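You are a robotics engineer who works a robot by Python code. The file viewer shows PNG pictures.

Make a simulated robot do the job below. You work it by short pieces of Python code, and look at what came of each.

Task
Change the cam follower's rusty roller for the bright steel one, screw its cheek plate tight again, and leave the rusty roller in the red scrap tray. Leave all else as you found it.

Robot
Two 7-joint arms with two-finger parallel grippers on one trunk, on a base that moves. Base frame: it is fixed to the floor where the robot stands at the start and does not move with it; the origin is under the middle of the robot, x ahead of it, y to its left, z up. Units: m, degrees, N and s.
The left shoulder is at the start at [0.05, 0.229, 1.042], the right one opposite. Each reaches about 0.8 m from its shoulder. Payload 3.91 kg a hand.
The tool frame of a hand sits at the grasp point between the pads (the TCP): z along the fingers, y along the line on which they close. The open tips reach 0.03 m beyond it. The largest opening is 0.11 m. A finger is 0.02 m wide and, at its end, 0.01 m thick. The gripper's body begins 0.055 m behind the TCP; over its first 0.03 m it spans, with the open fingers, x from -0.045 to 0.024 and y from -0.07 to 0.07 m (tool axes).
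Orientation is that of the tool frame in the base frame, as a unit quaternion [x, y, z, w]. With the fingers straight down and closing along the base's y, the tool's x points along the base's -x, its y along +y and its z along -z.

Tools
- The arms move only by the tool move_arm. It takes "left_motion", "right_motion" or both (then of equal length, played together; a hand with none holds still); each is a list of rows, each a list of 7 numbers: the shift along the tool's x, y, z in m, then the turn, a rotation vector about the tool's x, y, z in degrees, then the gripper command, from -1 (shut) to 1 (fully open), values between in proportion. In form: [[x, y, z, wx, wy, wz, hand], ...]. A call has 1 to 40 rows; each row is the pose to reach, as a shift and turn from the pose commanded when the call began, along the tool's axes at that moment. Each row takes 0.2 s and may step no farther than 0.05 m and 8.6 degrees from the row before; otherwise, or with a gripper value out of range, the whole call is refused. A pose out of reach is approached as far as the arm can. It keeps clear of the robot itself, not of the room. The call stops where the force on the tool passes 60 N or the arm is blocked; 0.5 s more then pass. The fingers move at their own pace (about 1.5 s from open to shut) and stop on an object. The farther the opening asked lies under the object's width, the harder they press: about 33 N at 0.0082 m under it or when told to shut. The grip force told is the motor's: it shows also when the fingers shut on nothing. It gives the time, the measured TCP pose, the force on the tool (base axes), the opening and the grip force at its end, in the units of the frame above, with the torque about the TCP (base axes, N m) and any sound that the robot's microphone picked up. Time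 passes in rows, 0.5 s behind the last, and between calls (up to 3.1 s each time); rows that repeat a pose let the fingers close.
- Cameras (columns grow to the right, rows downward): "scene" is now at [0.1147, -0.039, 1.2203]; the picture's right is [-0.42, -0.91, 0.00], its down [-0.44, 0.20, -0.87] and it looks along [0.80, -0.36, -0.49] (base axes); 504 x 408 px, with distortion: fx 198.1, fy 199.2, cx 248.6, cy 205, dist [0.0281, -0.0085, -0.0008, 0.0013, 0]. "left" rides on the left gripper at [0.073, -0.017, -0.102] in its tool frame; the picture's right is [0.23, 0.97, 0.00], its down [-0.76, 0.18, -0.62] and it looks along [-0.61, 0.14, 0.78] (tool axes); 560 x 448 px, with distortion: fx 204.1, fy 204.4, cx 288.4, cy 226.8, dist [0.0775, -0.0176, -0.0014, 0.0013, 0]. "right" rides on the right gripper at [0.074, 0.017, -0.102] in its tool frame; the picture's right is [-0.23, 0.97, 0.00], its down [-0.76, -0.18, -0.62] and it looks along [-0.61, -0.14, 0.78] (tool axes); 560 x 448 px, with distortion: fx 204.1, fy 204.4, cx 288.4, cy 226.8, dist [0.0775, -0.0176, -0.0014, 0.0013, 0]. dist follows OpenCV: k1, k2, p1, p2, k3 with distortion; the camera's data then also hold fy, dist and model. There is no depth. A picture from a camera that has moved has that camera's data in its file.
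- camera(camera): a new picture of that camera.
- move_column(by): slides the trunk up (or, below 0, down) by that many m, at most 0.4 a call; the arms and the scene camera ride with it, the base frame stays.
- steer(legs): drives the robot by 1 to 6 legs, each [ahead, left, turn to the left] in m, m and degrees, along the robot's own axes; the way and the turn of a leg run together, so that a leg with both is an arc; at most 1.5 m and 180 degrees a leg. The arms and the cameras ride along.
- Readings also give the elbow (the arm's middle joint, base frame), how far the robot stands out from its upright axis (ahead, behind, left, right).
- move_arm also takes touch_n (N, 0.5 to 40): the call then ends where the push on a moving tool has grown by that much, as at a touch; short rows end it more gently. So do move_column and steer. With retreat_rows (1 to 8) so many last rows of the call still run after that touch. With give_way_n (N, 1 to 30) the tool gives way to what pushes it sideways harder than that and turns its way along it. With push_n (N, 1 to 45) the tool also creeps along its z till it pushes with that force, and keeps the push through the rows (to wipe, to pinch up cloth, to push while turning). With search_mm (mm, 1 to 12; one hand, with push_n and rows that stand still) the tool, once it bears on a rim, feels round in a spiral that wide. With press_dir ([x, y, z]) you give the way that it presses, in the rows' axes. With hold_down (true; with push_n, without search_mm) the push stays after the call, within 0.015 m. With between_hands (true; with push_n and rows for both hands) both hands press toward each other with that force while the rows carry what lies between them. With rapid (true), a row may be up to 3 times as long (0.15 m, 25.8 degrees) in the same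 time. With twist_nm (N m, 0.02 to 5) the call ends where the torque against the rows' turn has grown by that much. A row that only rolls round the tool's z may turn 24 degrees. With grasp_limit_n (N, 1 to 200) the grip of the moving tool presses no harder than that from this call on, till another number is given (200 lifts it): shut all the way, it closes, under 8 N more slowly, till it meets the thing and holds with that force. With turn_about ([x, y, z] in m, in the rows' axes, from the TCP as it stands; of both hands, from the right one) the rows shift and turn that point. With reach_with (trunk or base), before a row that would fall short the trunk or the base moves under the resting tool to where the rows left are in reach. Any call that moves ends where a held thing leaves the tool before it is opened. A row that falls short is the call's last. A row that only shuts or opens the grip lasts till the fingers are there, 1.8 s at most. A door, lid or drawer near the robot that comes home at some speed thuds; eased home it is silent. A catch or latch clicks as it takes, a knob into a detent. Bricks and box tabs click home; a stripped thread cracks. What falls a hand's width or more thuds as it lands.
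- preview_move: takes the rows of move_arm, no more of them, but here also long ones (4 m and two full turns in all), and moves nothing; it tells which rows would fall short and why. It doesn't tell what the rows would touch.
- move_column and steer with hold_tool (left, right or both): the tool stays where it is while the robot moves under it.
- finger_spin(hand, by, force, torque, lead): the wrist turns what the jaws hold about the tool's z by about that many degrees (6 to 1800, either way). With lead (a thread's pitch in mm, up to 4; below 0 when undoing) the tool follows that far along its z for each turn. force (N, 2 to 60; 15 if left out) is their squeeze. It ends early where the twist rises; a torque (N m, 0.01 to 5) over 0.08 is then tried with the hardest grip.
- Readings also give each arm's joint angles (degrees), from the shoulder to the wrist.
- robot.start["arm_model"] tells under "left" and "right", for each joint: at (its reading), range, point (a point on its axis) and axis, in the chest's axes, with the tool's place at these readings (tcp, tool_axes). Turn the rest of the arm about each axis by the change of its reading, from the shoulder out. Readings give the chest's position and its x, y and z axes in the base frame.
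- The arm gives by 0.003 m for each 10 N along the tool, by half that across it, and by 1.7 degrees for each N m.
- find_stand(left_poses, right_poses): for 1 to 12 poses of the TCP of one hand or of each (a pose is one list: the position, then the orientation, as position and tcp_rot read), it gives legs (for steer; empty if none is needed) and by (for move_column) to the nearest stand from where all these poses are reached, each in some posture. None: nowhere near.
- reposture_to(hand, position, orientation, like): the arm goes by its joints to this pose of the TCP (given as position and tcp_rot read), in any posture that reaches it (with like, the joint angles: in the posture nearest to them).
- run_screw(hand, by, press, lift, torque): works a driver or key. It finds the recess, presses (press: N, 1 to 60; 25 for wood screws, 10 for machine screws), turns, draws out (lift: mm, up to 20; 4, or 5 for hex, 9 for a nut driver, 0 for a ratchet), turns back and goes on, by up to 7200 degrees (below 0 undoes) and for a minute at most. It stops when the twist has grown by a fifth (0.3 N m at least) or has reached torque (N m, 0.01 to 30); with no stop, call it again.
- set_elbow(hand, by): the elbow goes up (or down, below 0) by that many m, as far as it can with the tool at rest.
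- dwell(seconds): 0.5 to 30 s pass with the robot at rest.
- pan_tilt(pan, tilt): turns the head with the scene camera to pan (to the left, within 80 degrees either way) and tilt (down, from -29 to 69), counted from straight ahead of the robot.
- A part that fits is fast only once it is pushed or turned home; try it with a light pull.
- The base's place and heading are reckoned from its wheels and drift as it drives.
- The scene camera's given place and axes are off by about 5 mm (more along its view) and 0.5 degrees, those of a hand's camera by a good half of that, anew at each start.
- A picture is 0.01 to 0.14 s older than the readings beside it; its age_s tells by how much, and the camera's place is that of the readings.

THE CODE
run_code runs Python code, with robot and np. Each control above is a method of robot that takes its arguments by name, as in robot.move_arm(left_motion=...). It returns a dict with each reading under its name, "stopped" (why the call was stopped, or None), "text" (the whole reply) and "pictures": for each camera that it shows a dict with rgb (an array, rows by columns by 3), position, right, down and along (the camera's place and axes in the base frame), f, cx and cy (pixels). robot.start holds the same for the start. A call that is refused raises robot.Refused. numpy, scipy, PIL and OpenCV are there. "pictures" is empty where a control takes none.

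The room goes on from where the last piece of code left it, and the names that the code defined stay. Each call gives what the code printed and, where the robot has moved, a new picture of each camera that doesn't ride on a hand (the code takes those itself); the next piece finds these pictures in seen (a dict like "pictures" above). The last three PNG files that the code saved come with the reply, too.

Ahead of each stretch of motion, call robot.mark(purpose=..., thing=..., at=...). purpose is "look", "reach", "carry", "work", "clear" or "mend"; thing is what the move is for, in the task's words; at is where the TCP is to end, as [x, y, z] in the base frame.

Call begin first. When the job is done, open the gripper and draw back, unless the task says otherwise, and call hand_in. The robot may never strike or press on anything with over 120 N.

Request:
begin()

```text
The code runs in /workdir/runs/start0.
clock: 0.0
left_position: [0.4802, -0.0102, 1.1038]
left_tcp_rot: [-0.001, 1.0, 0.0, 0.001]
left_wrist_force: [-0.3, -0.6, 0.1]
left_moment: [0.0, 0.01, -0.01]
left_gripper_width: 0.11
left_gripper_force: 0.0
left_joint angles: [111.7, 1.6, -73.8, 58.0, 100.9, -115.2, 62.0]
left_elbow: [0.3378, 0.2192, 1.1638]
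right_position: [0.327, -0.3514, 1.0477]
right_tcp_rot: [0.0, 1.0, -0.001, 0.0]
right_wrist_force: [0.2, 0.2, -0.1]
right_moment: [-0.01, 0.01, 0.01]
right_gripper_width: 0.1098
right_gripper_force: 0.2
right_joint angles: [-1.3, 116.6, 24.7, 115.3, -56.0, 97.3, -146.3]
right_elbow: [0.0691, -0.5028, 1.1869]
trunk travel left (down, up): [-0.262, 0.241]
robot x, y, heading: [0.0023, -0.0005, -0.1]
stands out: [0.527, 0.295, 0.295, 0.576]
chest position: [-0.001, -0.0002, 1.0432]
chest axes: [[1.0, 0.0, 0.0], [0.0, 1.0, 0.0], [0.0, 0.0, 1.0]]
head pan, tilt: [-24.6, 29.0]
at 0 s; pictures: scene
```

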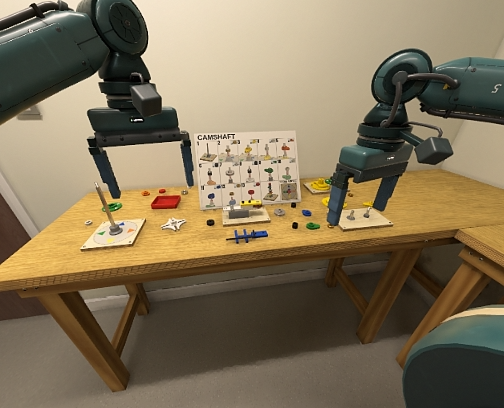

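```python
from PIL import Image
import cv2, json
print(robot.start.keys())
print(robot.start['arm_model'])
def save(p,name,scale=2,box=None):
    im=Image.fromarray(p['rgb'])
    if box: im=im.crop(box)
    im=im.resize((int(im.width*scale),int(im.height*scale)),Image.LANCZOS); im.save(name)
s=robot.camera(camera='scene')['pictures']['scene']
print({k:v for k,v in s.items() if k!='rgb'})
save(s,'s.png',5,(150,110,400,270))
l=robot.camera(camera='left')['pictures']['left']
r=robot.camera(camera='right')['pictures']['right']
save(l,'l.png');save(r,'r.png')
print({k:v for k,v in r.items() if k!='rgb'})
```

```text
dict_keys(['stopped', 'text', 'clock', 'left_position', 'left_tcp_rot', 'left_wrist_force', 'left_moment', 'left_gripper_width', 'left_gripper_force', 'left_joint angles', 'left_elbow', 'right_position', 'right_tcp_rot', 'right_wrist_force', 'right_moment', 'right_gripper_width', 'right_gripper_force', 'right_joint angles', 'right_elbow', 'trunk travel left (down, up)', 'robot x, y, heading', 'stands out', 'chest position', 'chest axes', 'head pan, tilt', 'pictures', 'arm_model'])
{'left': {'at': [111.73, 1.62, -73.76, 57.98, 100.9, -115.17, 62.03], 'range': [[-66.0, 170.0], [-23.0, 147.0], [-147.0, 147.0], [2.0, 144.0], [-164.0, 164.0], [-115.0, 115.0], [-172.0, 172.0]], 'point': [[0.05, 0.1646, 0.0], [0.05, 0.229, 0.0], [0.1364, 0.2316, 0.0344], [0.3363, 0.2186, 0.1201], [0.3938, 0.1525, 0.1643], [0.4806, -0.0104, 0.251], [0.4806, -0.0104, 0.196]], 'axis': [[0.0, -1.0, 0.0], [-0.3702, 0.0, 0.9289], [-0.9286, -0.0282, -0.3701], [0.3628, -0.2796, -0.8889], [-0.4259, 0.7987, -0.425], [-0.8825, -0.4703, 0.0005], [0.0006, 0.0, 1.0]], 'slides': [False, False, False, False, False, False, False], 'tcp': [0.4805, -0.0104, 0.061], 'tool_axes': [[-1.0, -0.0015, 0.0006], [-0.0015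, 1.0, 0.0], [-0.0006, 0.0, -1.0]]}, 'right': {'at': [-1.34, 116.6, 24.69, 115.25, -55.97, 97.32, -146.26], 'range': [[-66.0, 170.0], [-23.0, 147.0], [-147.0, 147.0], [2.0, 144.0], [-164.0, 164.0], [-115.0, 115.0], [-172.0, 172.0]], 'point': [[0.05, -0.1646, 0.0], [0.05, -0.229, 0.0], [0.051, -0.3122, 0.0416], [0.0716, -0.5025, 0.1458], [0.1588, -0.4642, 0.1691], [0.3271, -0.3519, 0.1951], [0.3271, -0.3518, 0.1401]], 'axis': [[0.0, -1.0, 0.0], [-0.9997, 0.0, 0.0234], [0.0105, -0.8942, 0.4476], [-0.3985, 0.4068, 0.822], [0.825, 0.5506, 0.1275], [-0.5551, 0.8318, 0.0], [0.0001, 0.0001, -1.0]], 'slides': [False, False, False, False, False, False, False], 'tcp': [0.3271, -0.3518, 0.0051], 'tool_axes': [[-1.0, 0.0003, -0.0001], [0.0003, 1.0, 0.0001], [0.0001, 0.0001, -1.0]]}}
{'position': array([ 0.1147, -0.039 ,  1.2203]), 'right': array([-0.4155, -0.9096,  0.    ]), 'down': array([-0.4412,  0.2016, -0.8745]), 'along': array([ 0.7954, -0.3634, -0.4851]), 'f': 198.1, 'cx': 248.6, 'cy': 205.0, 'fy': 199.2, 'dist': array([ 0.0281, -0.0085, -0.0008,  0.0013,  0.    ]), 'model': 'radial', 'age_s': 0.073}
{'position': array([ 0.2535, -0.3334,  1.1497]), 'right': array([2.257e-01, 9.742e-01, 5.000e-04]), 'down': array([ 0.762 , -0.1769,  0.6229]), 'along': array([ 0.6069, -0.1401, -0.7823]), 'f': 204.1, 'cx': 288.4, 'cy': 226.8, 'fy': 204.4, 'dist': array([ 0.0775, -0.0176, -0.0014,  0.0013,  0.    ]), 'model': 'radial', 'age_s': 0.066}
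at 0 s; pictures: s.png, l.png, r.png
```

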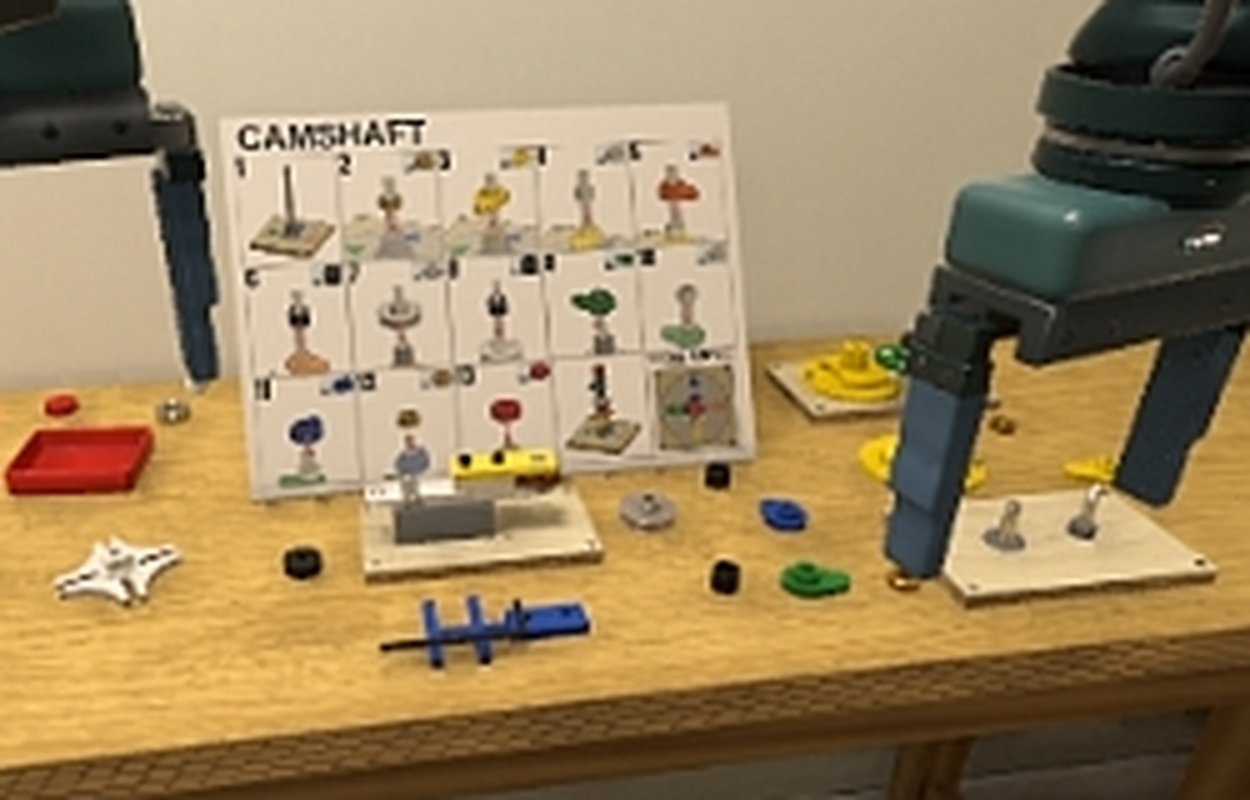

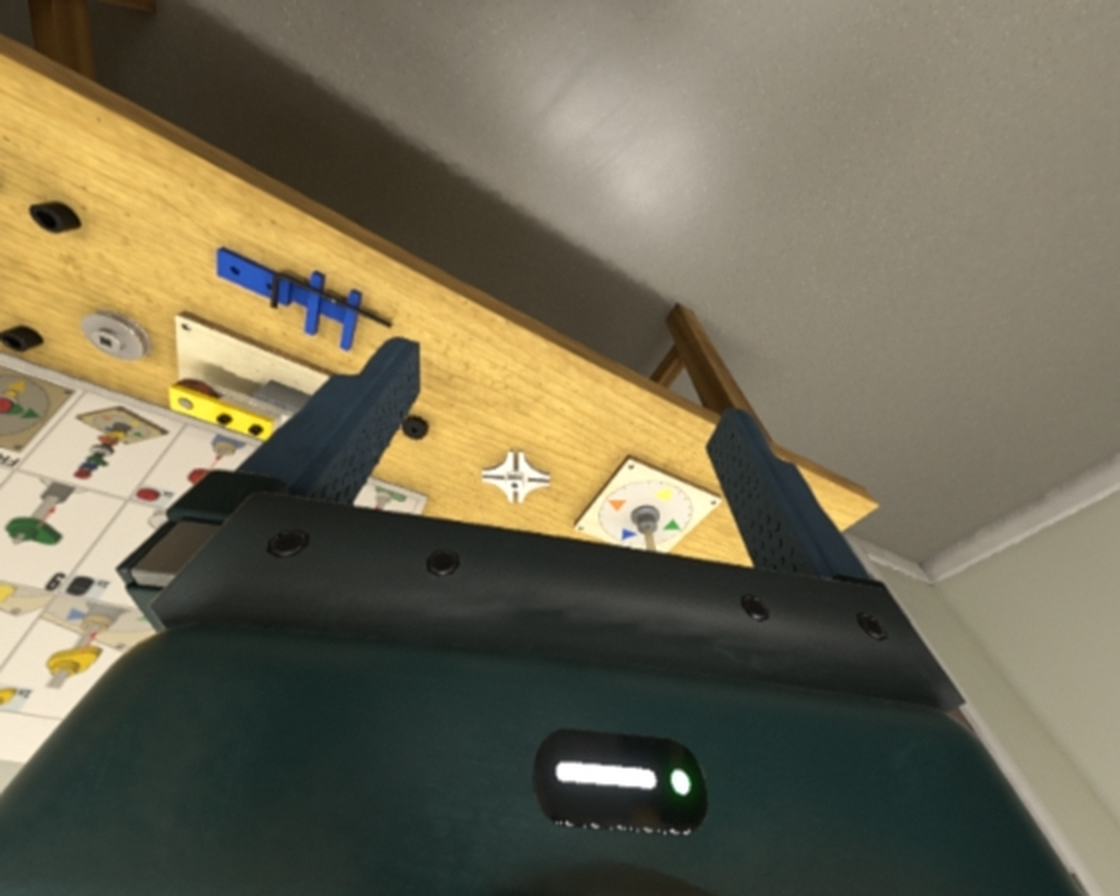

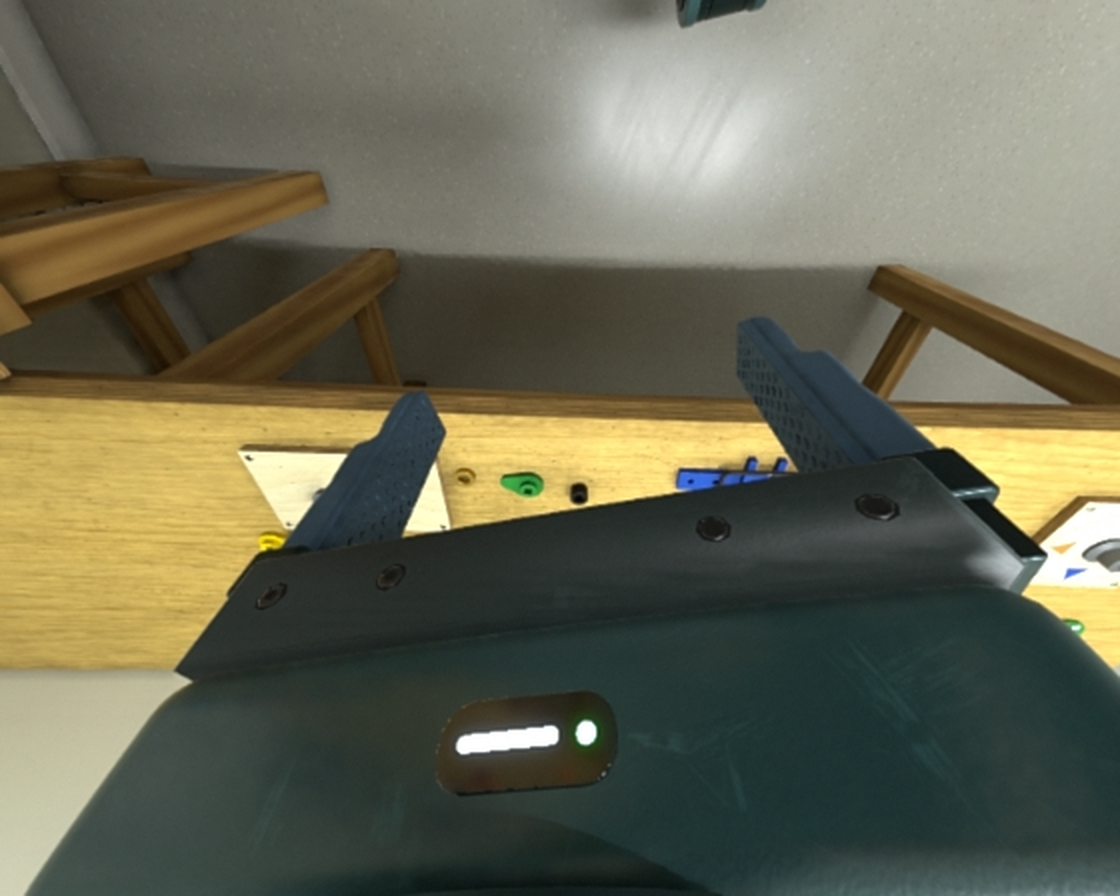

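```python
from scipy.spatial.transform import Rotation as Rot
np.set_printoptions(precision=4,suppress=True,linewidth=160)
def Kmat(p): return np.array([[p['f'],0,p['cx']],[0,p.get('fy',p['f']),p['cy']],[0,0,1.]])
def Rcam(p): return np.array([p['right'],p['down'],p['along']]).T
def ray(p,uv):
    n=cv2.undistortPointsIter(np.array([[uv]],float),Kmat(p),np.array(p['dist']),None,None,(3,100,1e-9))[0,0]
    d=Rcam(p)@np.array([n[0],n[1],1.]); return np.array(p['position'],float),d/np.linalg.norm(d)
def onz(p,uv,z):
    o,d=ray(p,uv); return o+d*(z-o[2])/d[2]
def tri(*obs):
    A=np.zeros((3,3));b=np.zeros(3);rs=[]
    for p,uv in obs:
        o,d=ray(p,uv);M=np.eye(3)-np.outer(d,d);A+=M;b+=M@o;rs.append((o,M))
    x=np.linalg.solve(A,b); return x,np.array([np.linalg.norm(M@(x-o)) for o,M in rs])
def proj(p,X):
    X=np.atleast_2d(np.array(X,float)); c=(X-p['position'])@Rcam(p)
    uv,_=cv2.projectPoints(c,np.zeros(3),np.zeros(3),Kmat(p),np.array(p['dist'])); return uv[:,0]
S=lambda u,v:(150+u/5-.5,110+v/5-.5)
H=lambda u,v:(u/2-.5,v/2-.5)
print('black roller',tri((s,S(302,560)),(l,H(415,427))))
print('geneva',tri((s,S(118,565)),(l,H(516,477))))
print('gray disc',tri((s,S(648,503)),(l,H(108,341))))
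print('black sp',tri((s,S(724,577)),(l,H(55,217)),(r,H(578,493))))
print('green',tri((s,S(803,571)),(r,H(528,489))))
print('key tip',tri((s,S(381,648)),(l,H(391,324))))
print('screw1',tri((s,S(465,459)),(l,H(257,430))))
print('screw2',tri((s,S(498,457)),(l,H(224,419))))
print('plate corner',tri((s,S(603,550)),(l,H(176,316))))
save(s,'s.png',10,(140,170,270,250))
save(l,'l.png',7,(70,110,230,240))
save(s,'s2.png',3)
```

```text
black roller (array([ 0.7098, -0.1522,  0.8232]), array([0.0069, 0.0069]))
geneva (array([ 0.7523, -0.0315,  0.8288]), array([0.0074, 0.0074]))
gray disc (array([ 0.6792, -0.4262,  0.8191]), array([0.0047, 0.0047]))
black sp (array([ 0.5621, -0.4078,  0.8272]), array([0.0081, 0.0056, 0.0061]))
green (array([ 0.5188, -0.4452,  0.8516]), array([0.0019, 0.0019]))
key tip (array([ 0.5942, -0.1722,  0.8216]), array([0.0069, 0.0069]))
screw1 (array([ 0.71  , -0.2812,  0.8745]), array([0.0064, 0.0064]))
screw2 (array([ 0.7026, -0.3054,  0.8749]), array([0.0055, 0.0055]))
plate corner (array([ 0.6386, -0.3612,  0.8164]), array([0.0055, 0.0055]))
at 0 s; pictures: s.png, l.png, s2.png
```

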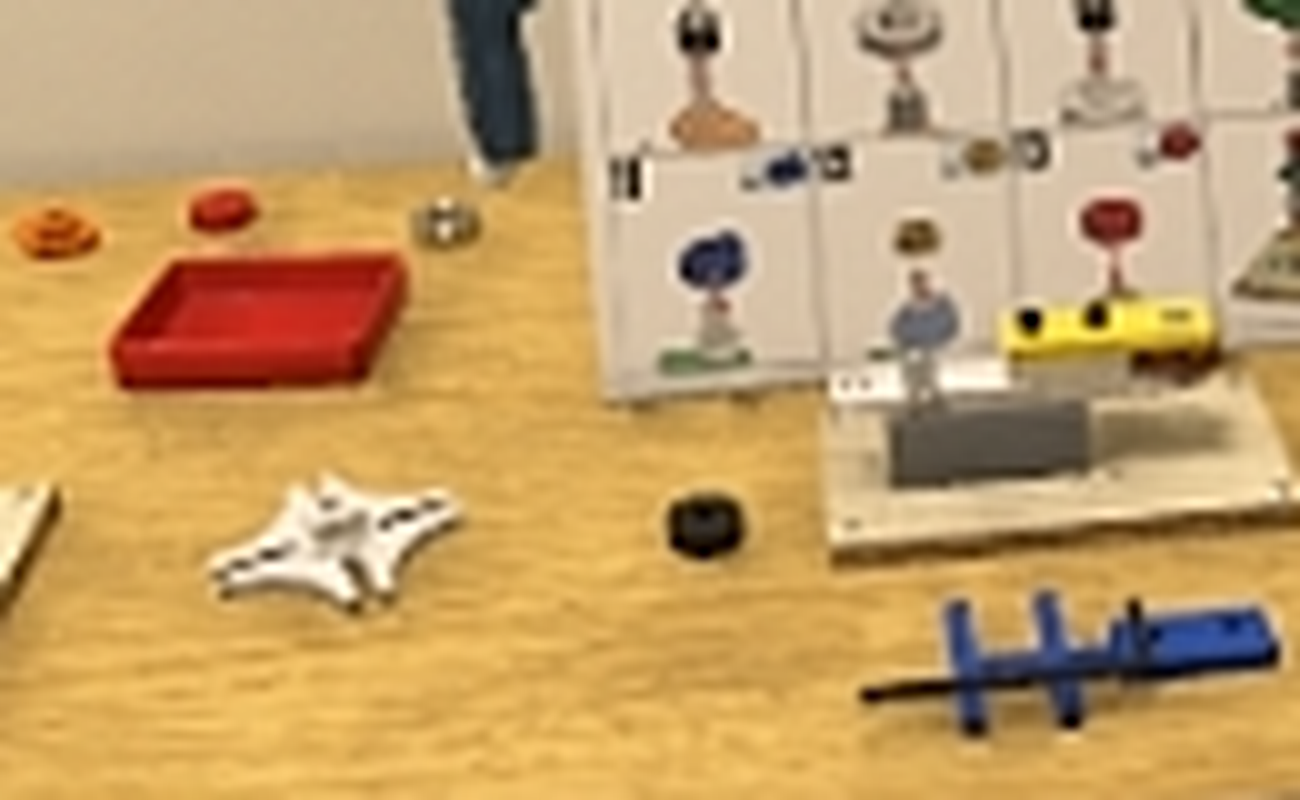

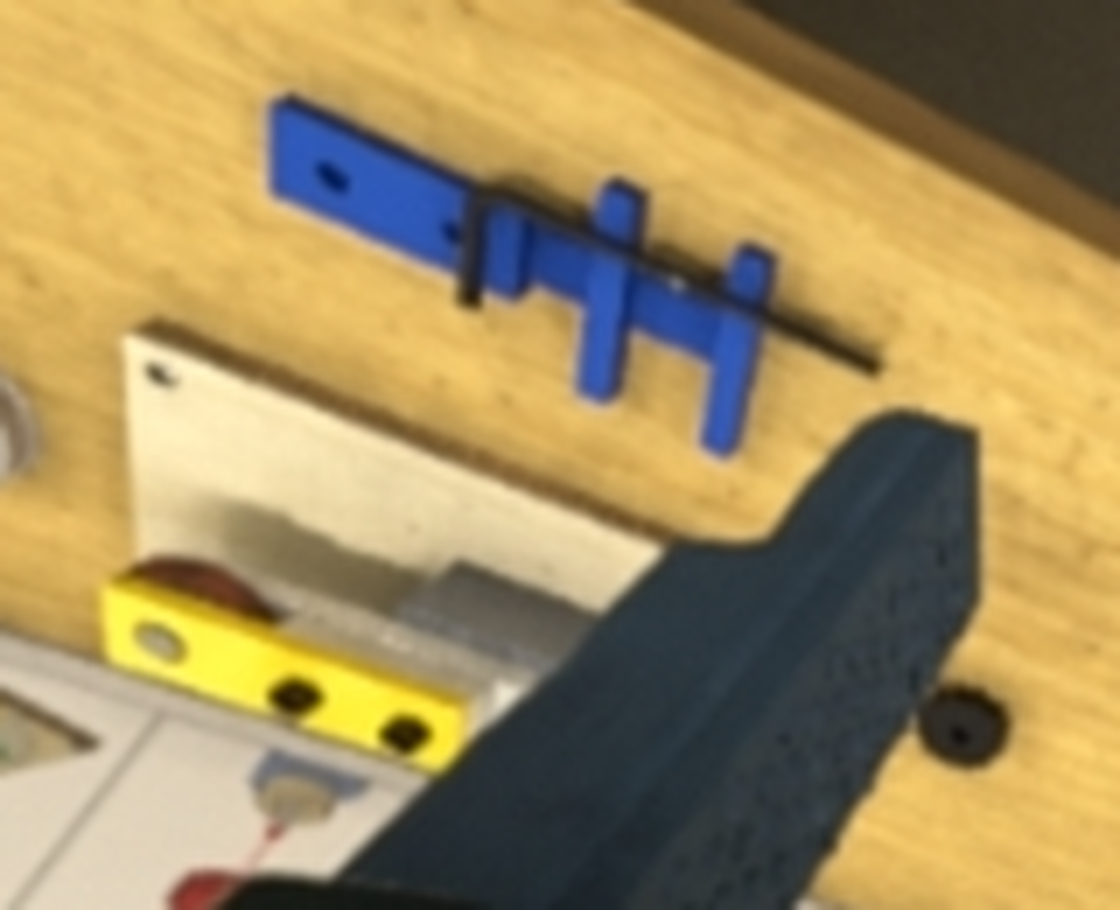

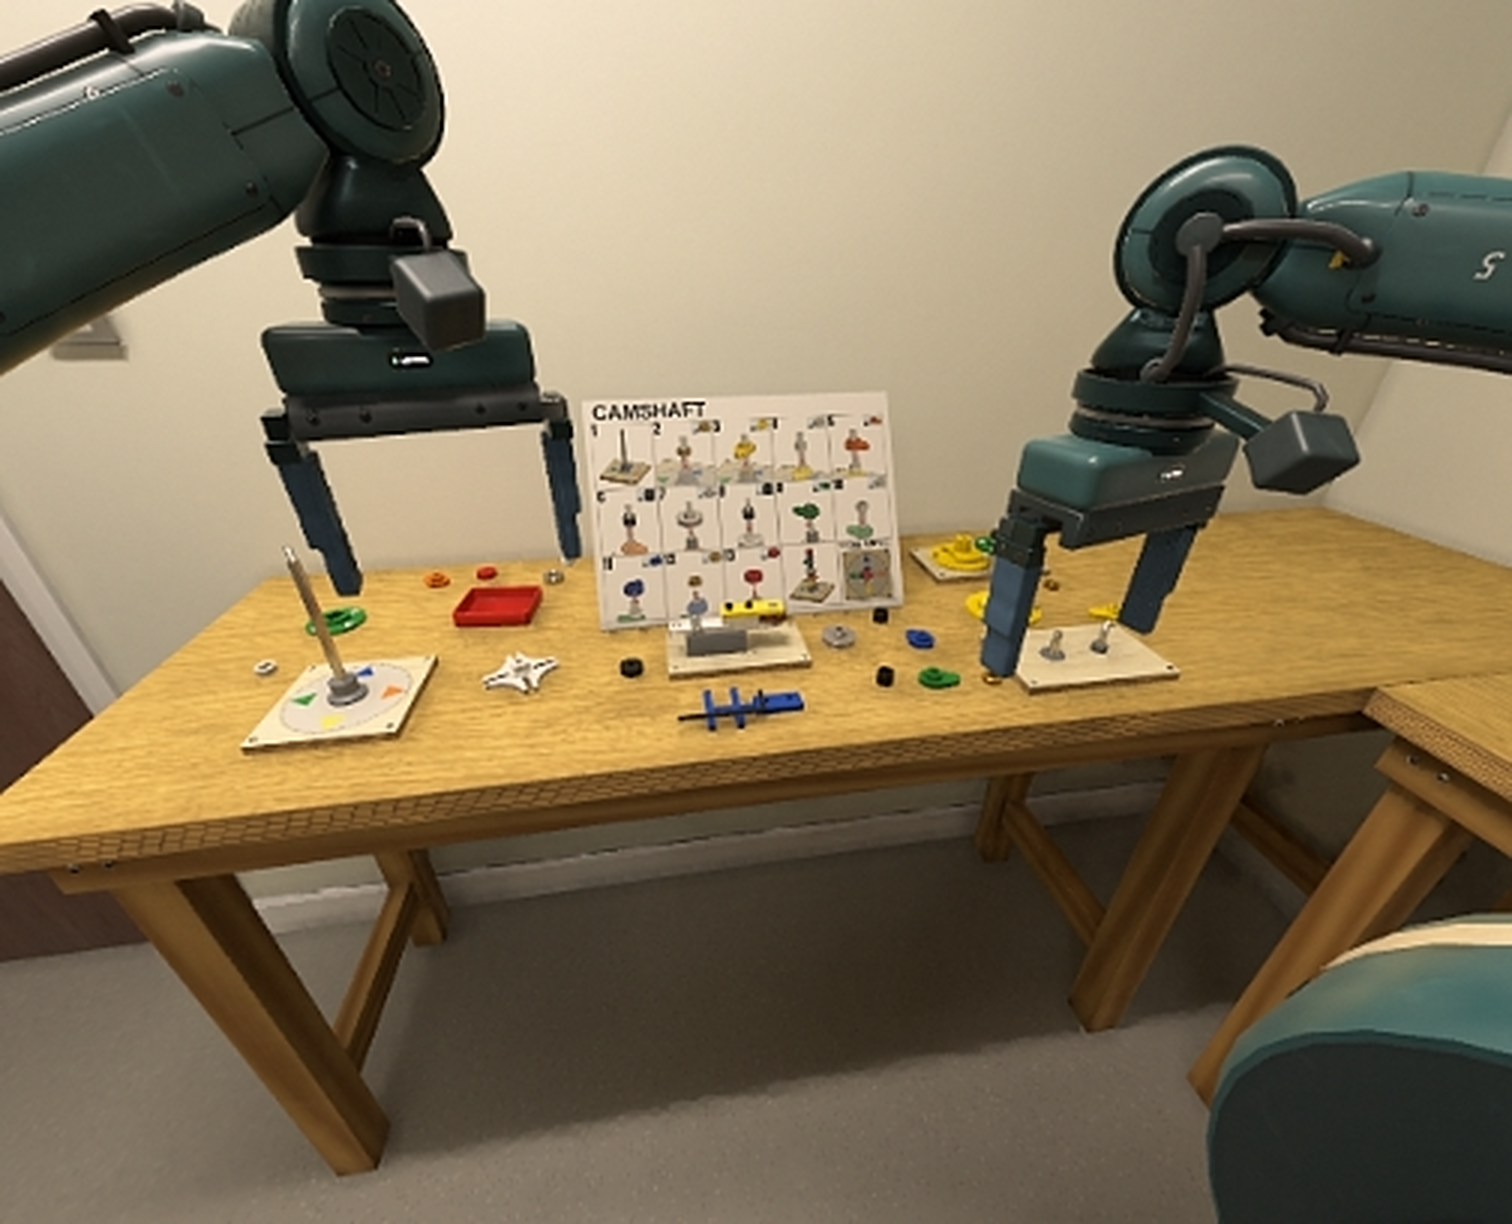

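```python
T3=lambda u,v:(u/3-.5,v/3-.5)
for n,uv in dict(edgeL=(0,845),edgeM=(700,762),edgeR=(1370,690),steel=(554,580),hidden=(567,562),white=(265,670),tray=(497,612),trayFL=(455,626),trayFR=(531,625),cardL=(602,630),cardR=(902,607),backL=(268,577),backR=(1325,508),shaft=(348,695),redknob=(486,575),tab2=(1365,715),tab2b=(1512,790)).items():
    print(n,onz(s,T3(*uv),0.815))
for n,uv in dict(legL=(360,1170),legR=(1095,1028),leg2=(1200,1095)).items():
    print(n,onz(s,T3(*uv),0.0))
print(onz(r,H(0,396),.815),onz(r,H(600,418),.815),onz(r,H(1120,428),.815))
print(onz(l,H(0,55),.815),onz(l,H(870,505),.815))
def avg(cam,n=8):
    ps=[robot.camera(camera=cam)['pictures'][cam] for _ in range(n)]
    p=dict(ps[-1]); p['rgb']=np.mean([q['rgb'].astype(float) for q in ps],0).round().astype(np.uint8); return p
s=avg('scene',4)
save(s,'s.png',10,(75,175,205,255))
save(s,'s2.png',10,(270,165,400,245))
print(robot.camera(camera='scene')['text'])
```

```text
edgeL [0.6835 0.3773 0.815 ]
edgeM [ 0.5336 -0.1795  0.815 ]
edgeR [ 0.332  -0.9097  0.815 ]
steel [ 1.0129 -0.1144  0.815 ]
hidden [ 1.0754 -0.1452  0.815 ]
white [0.8992 0.2378 0.815 ]
tray [ 0.9387 -0.0246  0.815 ]
trayFL [0.9201 0.0303 0.815 ]
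trayFR [ 0.8803 -0.0636  0.815 ]
cardL [ 0.8267 -0.1487  0.815 ]
cardR [ 0.712  -0.5573  0.815 ]
backL [1.2075 0.2909 0.815 ]
backR [ 0.702  -1.5893  0.815 ]
shaft [0.801 0.143 0.815]
redknob [ 1.0764 -0.0188  0.815 ]
tab2 [ 0.3101 -0.8499  0.815 ]
tab2b [ 0.1974 -0.8372  0.815 ]
legL [0.7437 0.3453 0.    ]
legR [ 0.4068 -0.8872  0.    ]
leg2 [ 0.2608 -0.958   0.    ]
[ 0.3351 -0.8746  0.815 ] [ 0.4736 -0.3619  0.815 ] [0.597  0.1029 0.815 ]
[ 0.4714 -0.4046  0.815 ] [0.7069 0.4376 0.815 ]
taken
at 0 s; pictures: s.png, s2.png
```

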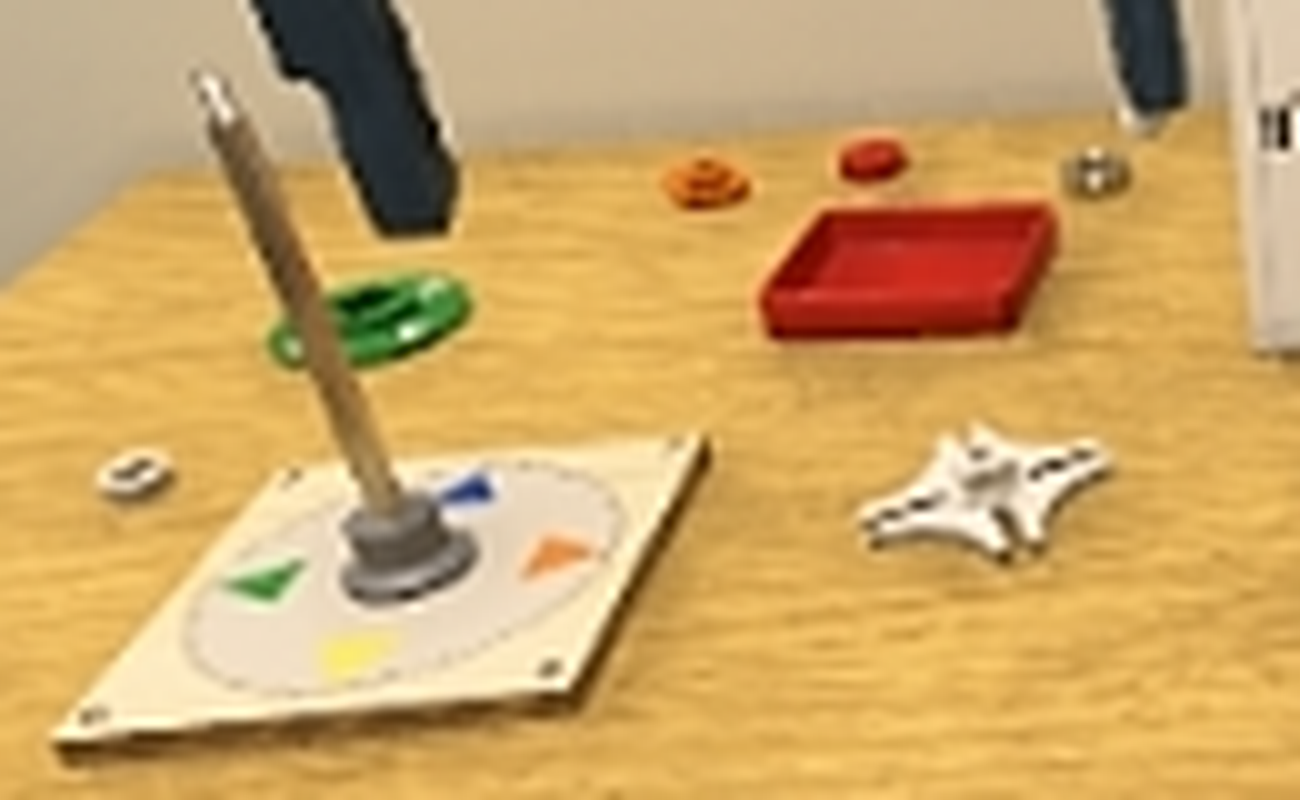

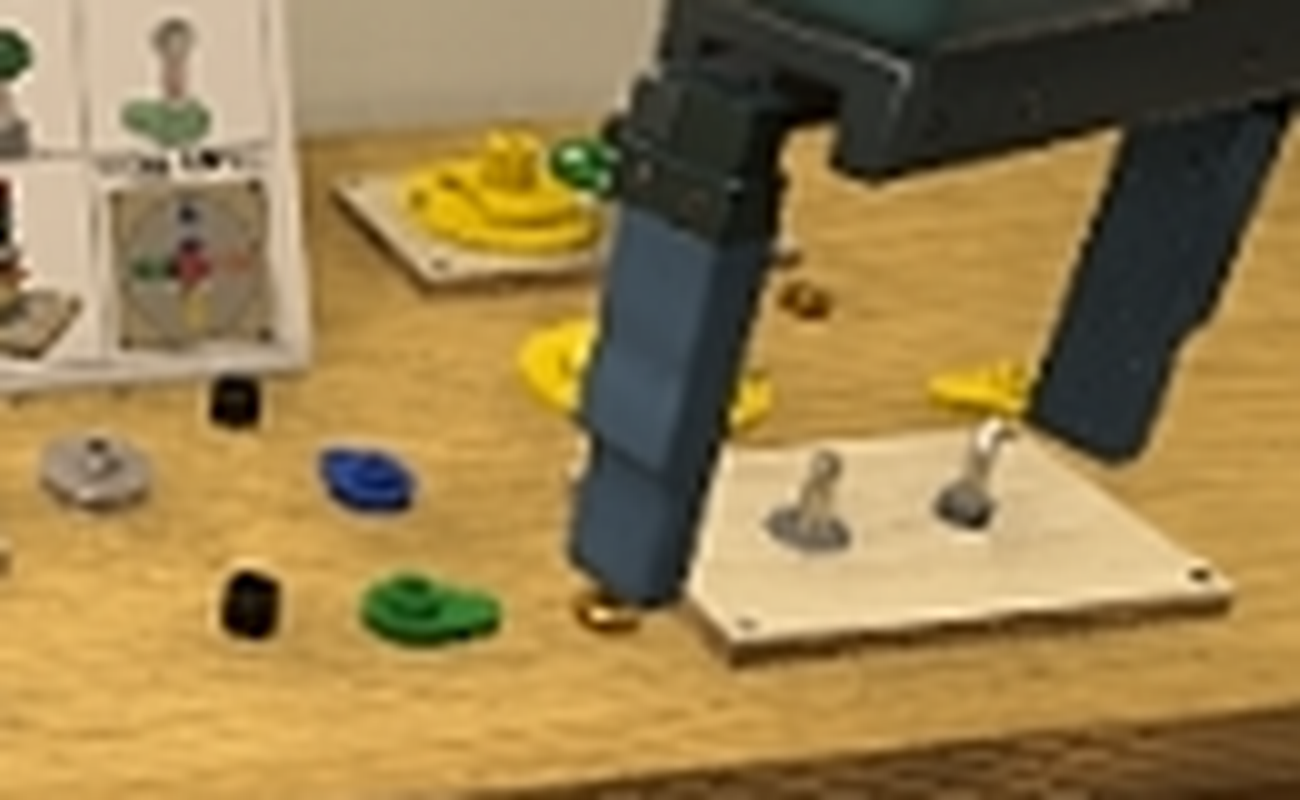

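```python
th=np.radians(-15.3); ED=np.array([np.cos(th),np.sin(th),0]); EL=np.array([-np.sin(th),np.cos(th),0]); EZ=np.array([0,0,1.]); O=np.array([0.53,-0.18,0])
def B(d,l,z): return O+d*ED+l*EL+z*EZ
def toB(X): X=np.array(X)-O; return np.array([X@ED,X@EL,X@EZ]).T
for uvb,uvt in (((602,630),(583,402)),((902,607),(884,391))):
    b=toB(onz(s,T3(*uvb),.815)); o,d=ray(s,T3(*uvt)); t=(b[1]-toB(o)[1])/(d@EL); print(b,toB(o+t*d))
S10=lambda u,v:(140+u/10-.5,170+v/10-.5); L7=lambda u,v:(70+u/7-.5,110+v/7-.5)
for n,a,b in (('tip',(862,695),(880,370)),('corner',(1135,668),(482,188)),('short',(1135,603),(468,303)),('bar far',(958,603),(720,450)),('bar near',(975,722),(755,255)),('hole',(1232,622),(332,177))):
    x,e=tri((s,S10(*a)),(l,L7(*b))); print(n,toB(x),e, toB(onz(l,L7(*b),.825)))
print('base',toB([0,0,0]))
def Rdown(yaw):  # tool down; yaw (deg) relative to bench depth axis; 0: camera toward robot
    return Rot.from_euler('z',np.degrees(th)+yaw,degrees=True)*Rot.from_quat([0,1,0,0])
def P(p,R): return list(map(float,p))+list(map(float,R.as_quat()))
print(robot.find_stand(left_poses=[P(B(.446,.19,.85),Rdown(0)),P(B(.353,.258,.87),Rdown(0)),P(B(.065,0,.85),Rdown(-90)),P(B(.2,-.1,.9),Rdown(-90))],right_poses=[P(B(.2,-.06,.97),Rdown(0)),P(B(.2,-.06,.97),Rdown(90))])['text'])
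for z in (0.05,.2,.3): print(onz(r,H(720,15),z))
```

```text
[0.2779 0.1085 0.815 ] [0.4199 0.1085 1.0827]
[ 0.2751 -0.3159  0.815 ] [ 0.4334 -0.3159  1.0841]
tip [0.0624 0.0246 0.8199] [0.0072 0.0072] [0.0563 0.0327 0.825 ]
corner [ 0.0625 -0.0664  0.8204] [0.004 0.004] [ 0.0577 -0.06    0.825 ]
short [ 0.0984 -0.0712  0.8178] [0.0063 0.0063] [ 0.09   -0.0612  0.825 ]
bar far [ 0.1116 -0.0108  0.815 ] [0.0075 0.0075] [ 0.1008 -0.0002  0.825 ]
bar near [ 0.0502 -0.0106  0.8144] [0.0065 0.0065] [ 0.0416 -0.0008  0.825 ]
hole [ 0.0794 -0.1004  0.82  ] [0.0065 0.0065] [ 0.0726 -0.0906  0.825 ]
base [-0.5587  0.0338  0.    ]
legs: [[0.375, -0.075, 0.0], [0.0, 0.0, -30.0]]
by: 0.0
[ 0.1865 -0.0569  0.05  ]
[ 0.1957 -0.0946  0.2   ]
[ 0.2018 -0.1198  0.3   ]
at 0 s; pictures: scene
```

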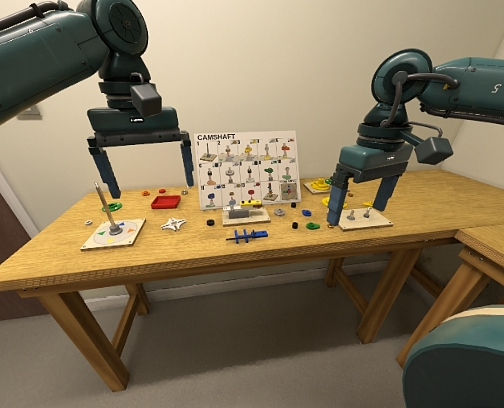

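```python
robot.mark(purpose='look',thing='cam follower',at=[0.48,-0.01,1.104])
R_=robot.pan_tilt(pan=0,tilt=48); print(R_['text'])
```

```text
clock: 1.3
left_position: [0.4802, -0.0102, 1.1038]
left_tcp_rot: [-0.001, 1.0, 0.0, 0.001]
left_wrist_force: [-0.4, -0.5, -0.4]
left_moment: [-0.02, 0.01, -0.01]
left_gripper_width: 0.11
left_gripper_force: 0.1
left_joint angles: [111.7, 1.6, -73.8, 58.0, 100.9, -115.2, 62.0]
left_elbow: [0.3378, 0.2192, 1.1638]
right_position: [0.327, -0.3514, 1.0477]
right_tcp_rot: [0.0, 1.0, -0.001, 0.0]
right_wrist_force: [-0.3, 0.0, -0.8]
right_moment: [-0.01, -0.04, 0.0]
right_gripper_width: 0.1098
right_gripper_force: 0.0
right_joint angles: [-1.3, 116.6, 24.7, 115.3, -56.0, 97.3, -146.3]
right_elbow: [0.0691, -0.5028, 1.1869]
trunk travel left (down, up): [-0.262, 0.241]
robot x, y, heading: [0.0023, -0.0005, -0.1]
stands out: [0.527, 0.295, 0.295, 0.576]
chest position: [-0.001, -0.0002, 1.0432]
chest axes: [[1.0, 0.0, 0.0], [0.0, 1.0, 0.0], [0.0, 0.0, 1.0]]
head pan, tilt: [-0.1, 48.0]
at 1 s; pictures: scene
```

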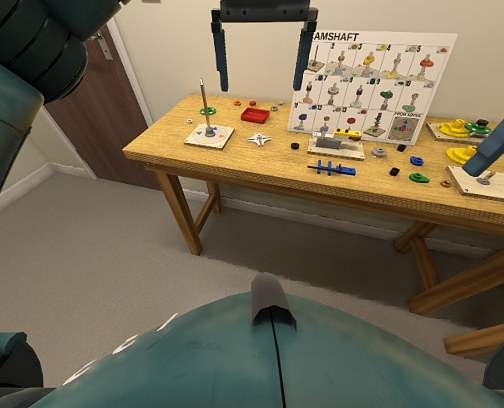

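```python
s0=s; s1=seen['scene']; l0=l; r0=r
print(s1['position'])
robot.mark(purpose='reach',thing='cam follower',at=list(B(.27,-.06,1.104)))
R_=robot.steer(legs=[[0.333,-0.129,-15.2]]); print(R_['text'])
x,y,h=R_['robot x, y, heading']; print(toB([x,y,0]))
s=avg('scene',3); l=avg('left',3); r=avg('right',3)
save(s,'s.png',3);save(l,'l.png',2.5);save(r,'r.png',2)
```

```text
[ 0.1105 -0.0001  1.191 ]
clock: 3.8
left_position: [0.7699, -0.3056, 1.1034]
left_tcp_rot: [0.131, 0.991, -0.001, 0.0]
left_wrist_force: [0.5, -0.1, -0.5]
left_moment: [0.0, 0.02, -0.02]
left_gripper_width: 0.11
left_gripper_force: 0.1
left_joint angles: [111.7, 1.6, -73.8, 58.0, 100.9, -115.2, 62.0]
left_elbow: [0.6934, -0.0468, 1.1619]
right_position: [0.5324, -0.5962, 1.0475]
right_tcp_rot: [0.131, 0.991, 0.0, 0.0]
right_wrist_force: [-0.3, -0.2, 0.3]
right_moment: [0.02, 0.01, 0.0]
right_gripper_width: 0.1098
right_gripper_force: 0.1
right_joint angles: [-1.3, 116.6, 24.7, 115.3, -56.0, 97.3, -146.3]
right_elbow: [0.2472, -0.6778, 1.1867]
trunk travel left (down, up): [-0.262, 0.241]
robot x, y, heading: [0.3111, -0.1673, -15.0]
stands out: [0.527, 0.295, 0.295, 0.576]
chest position: [0.3097, -0.1704, 1.0426]
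chest axes: [[0.965, -0.2621, -0.0001], [0.2621, 0.965, 0.0002], [0.0001, -0.0002, 1.0]]
head pan, tilt: [-0.1, 48.0]
[-0.2145 -0.0455  0.    ]
at 4 s; pictures: scene, s.png, l.png, r.png
```

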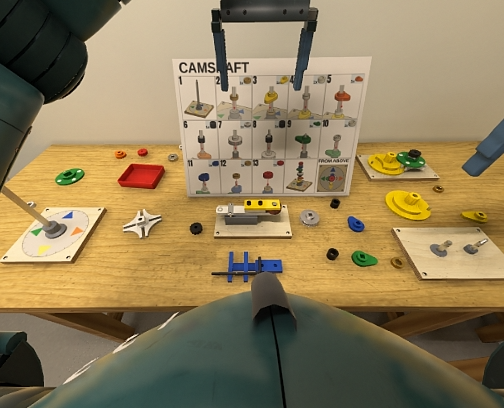

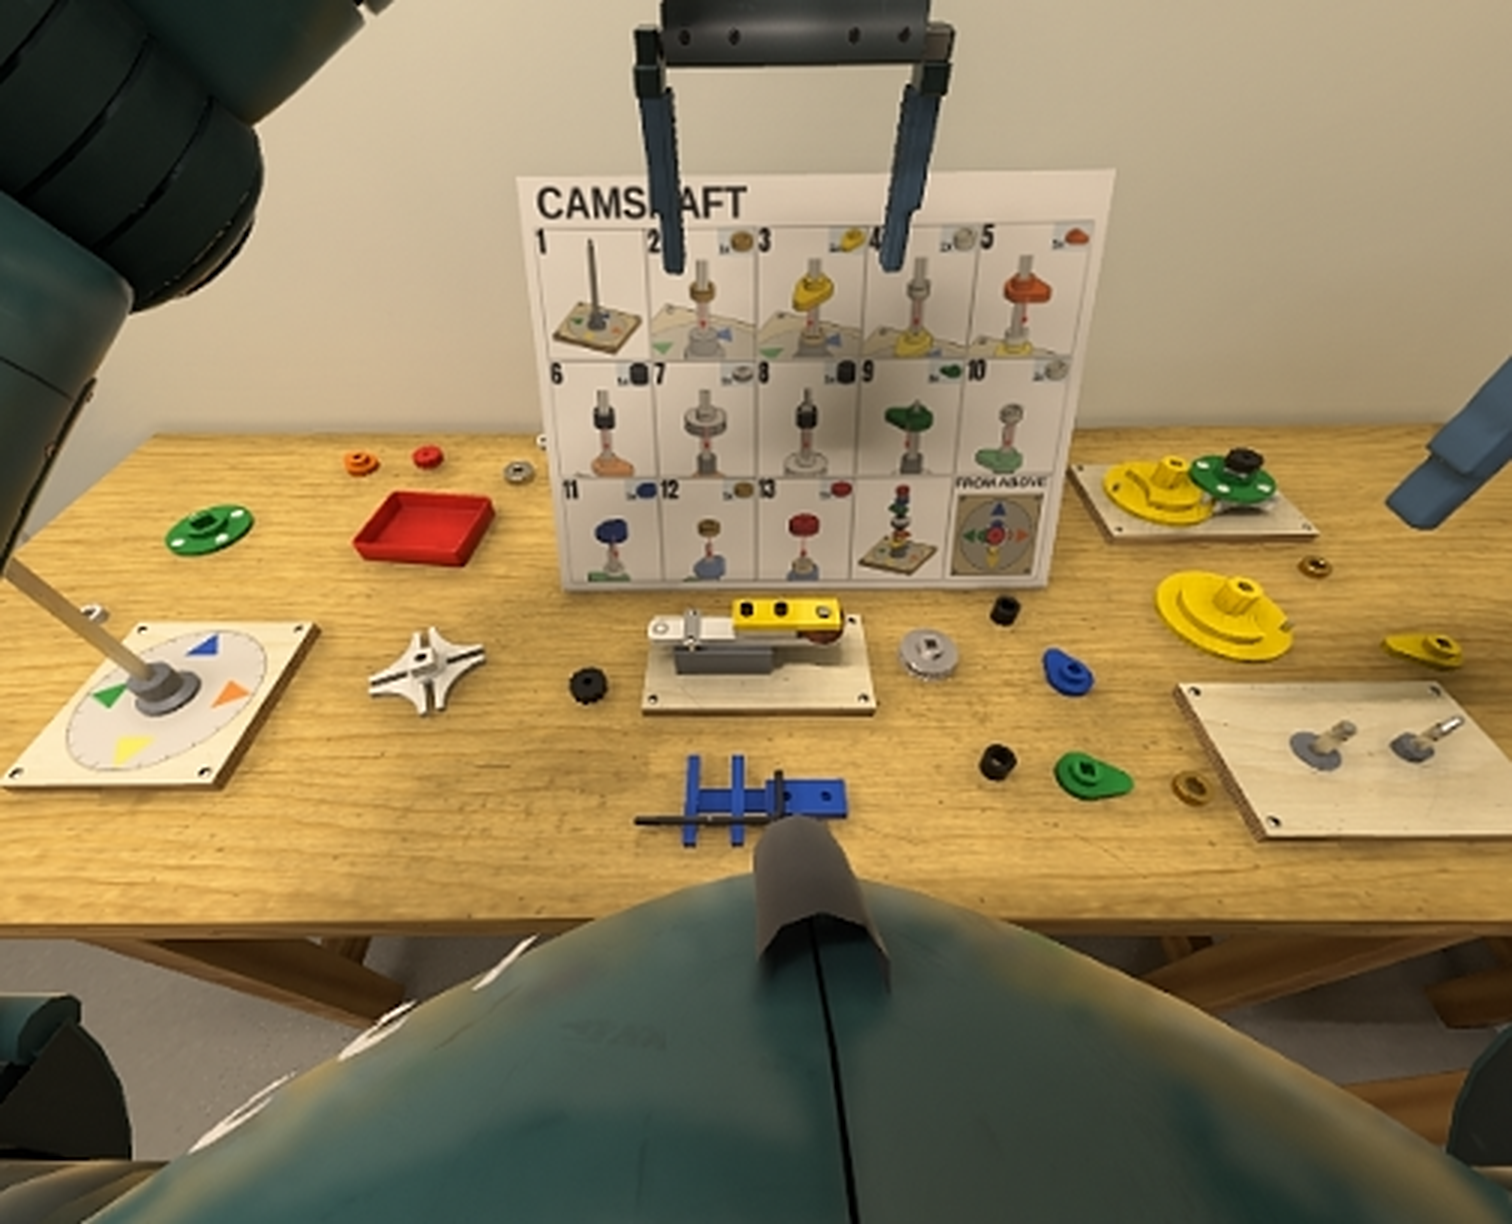

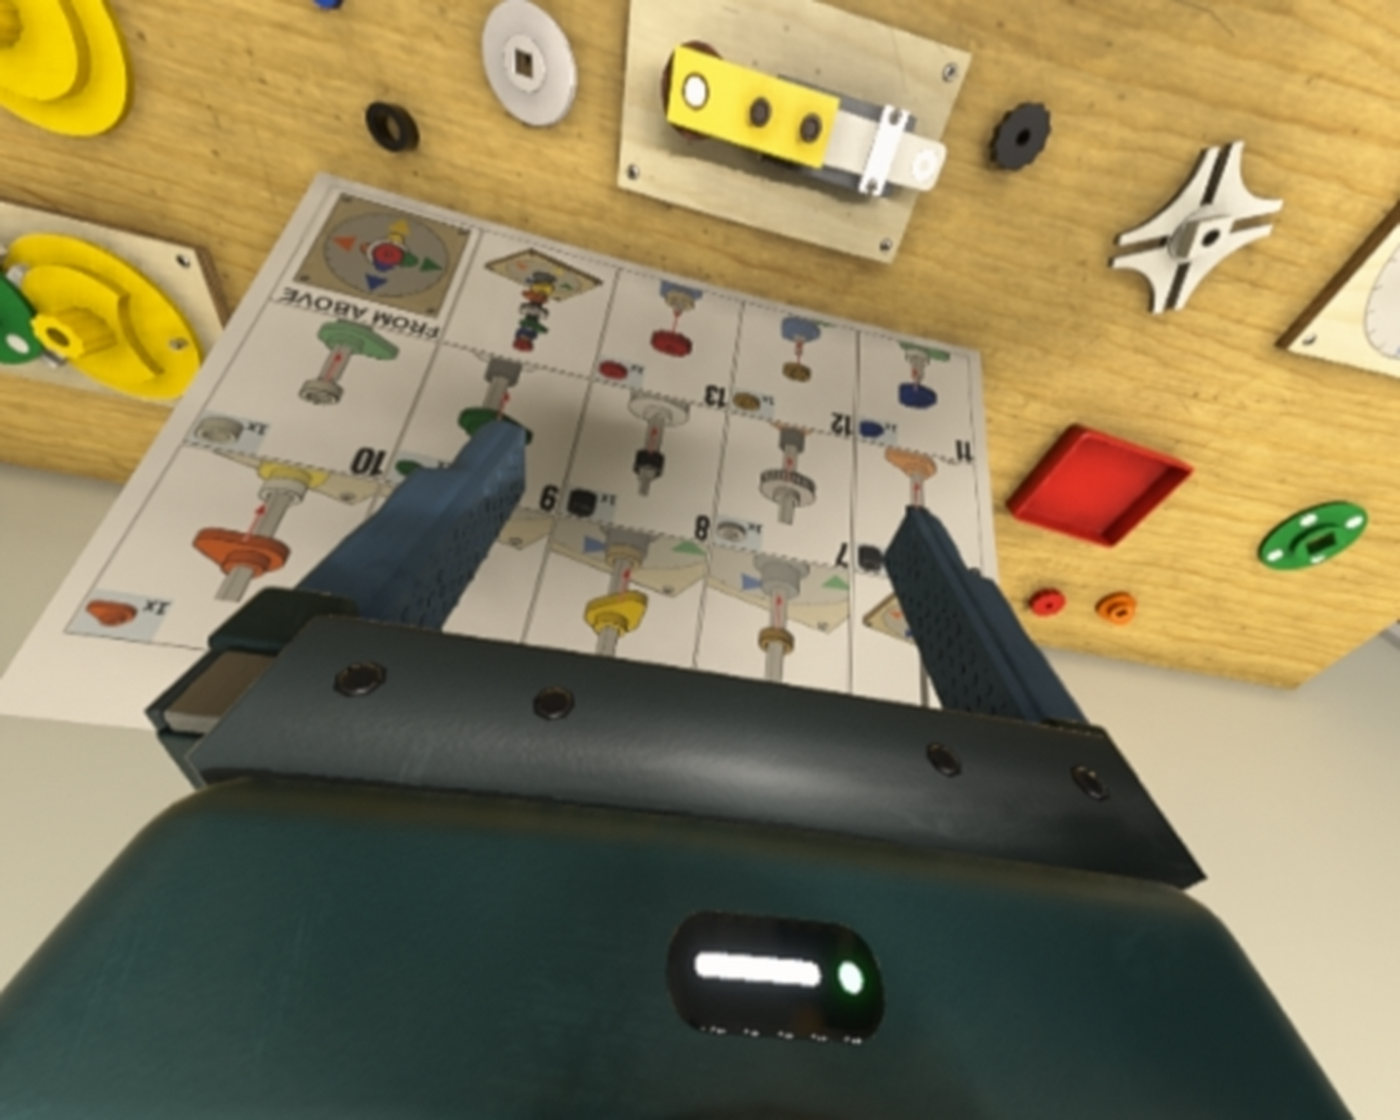

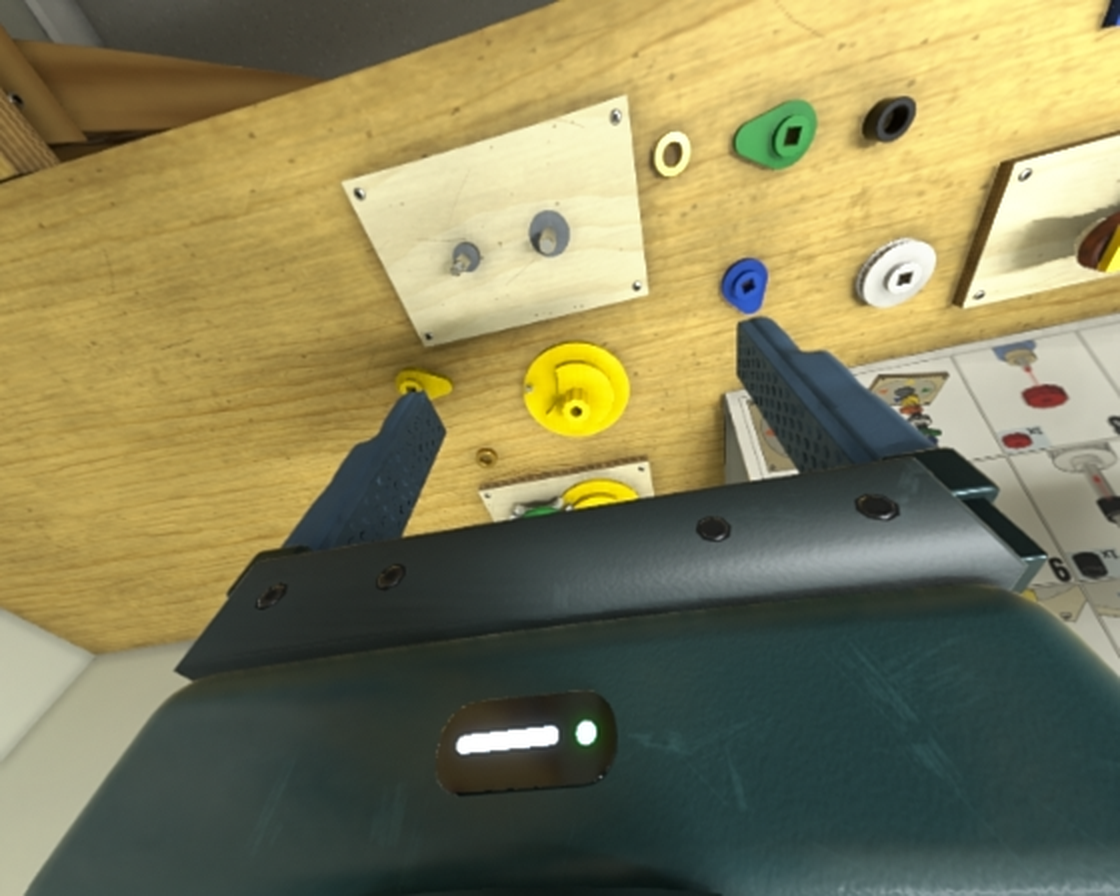

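```python
s=avg('scene',8); l=avg('left',8); r=avg('right',8)
s2,l2,r2=s,l,r
save(s,'s.png',12,(200,190,300,290));save(l,'l.png',9,(240,0,400,110));save(s,'s2.png',14,(105,135,200,195))
```

```text
at 4 s; pictures: s.png, l.png, s2.png
```

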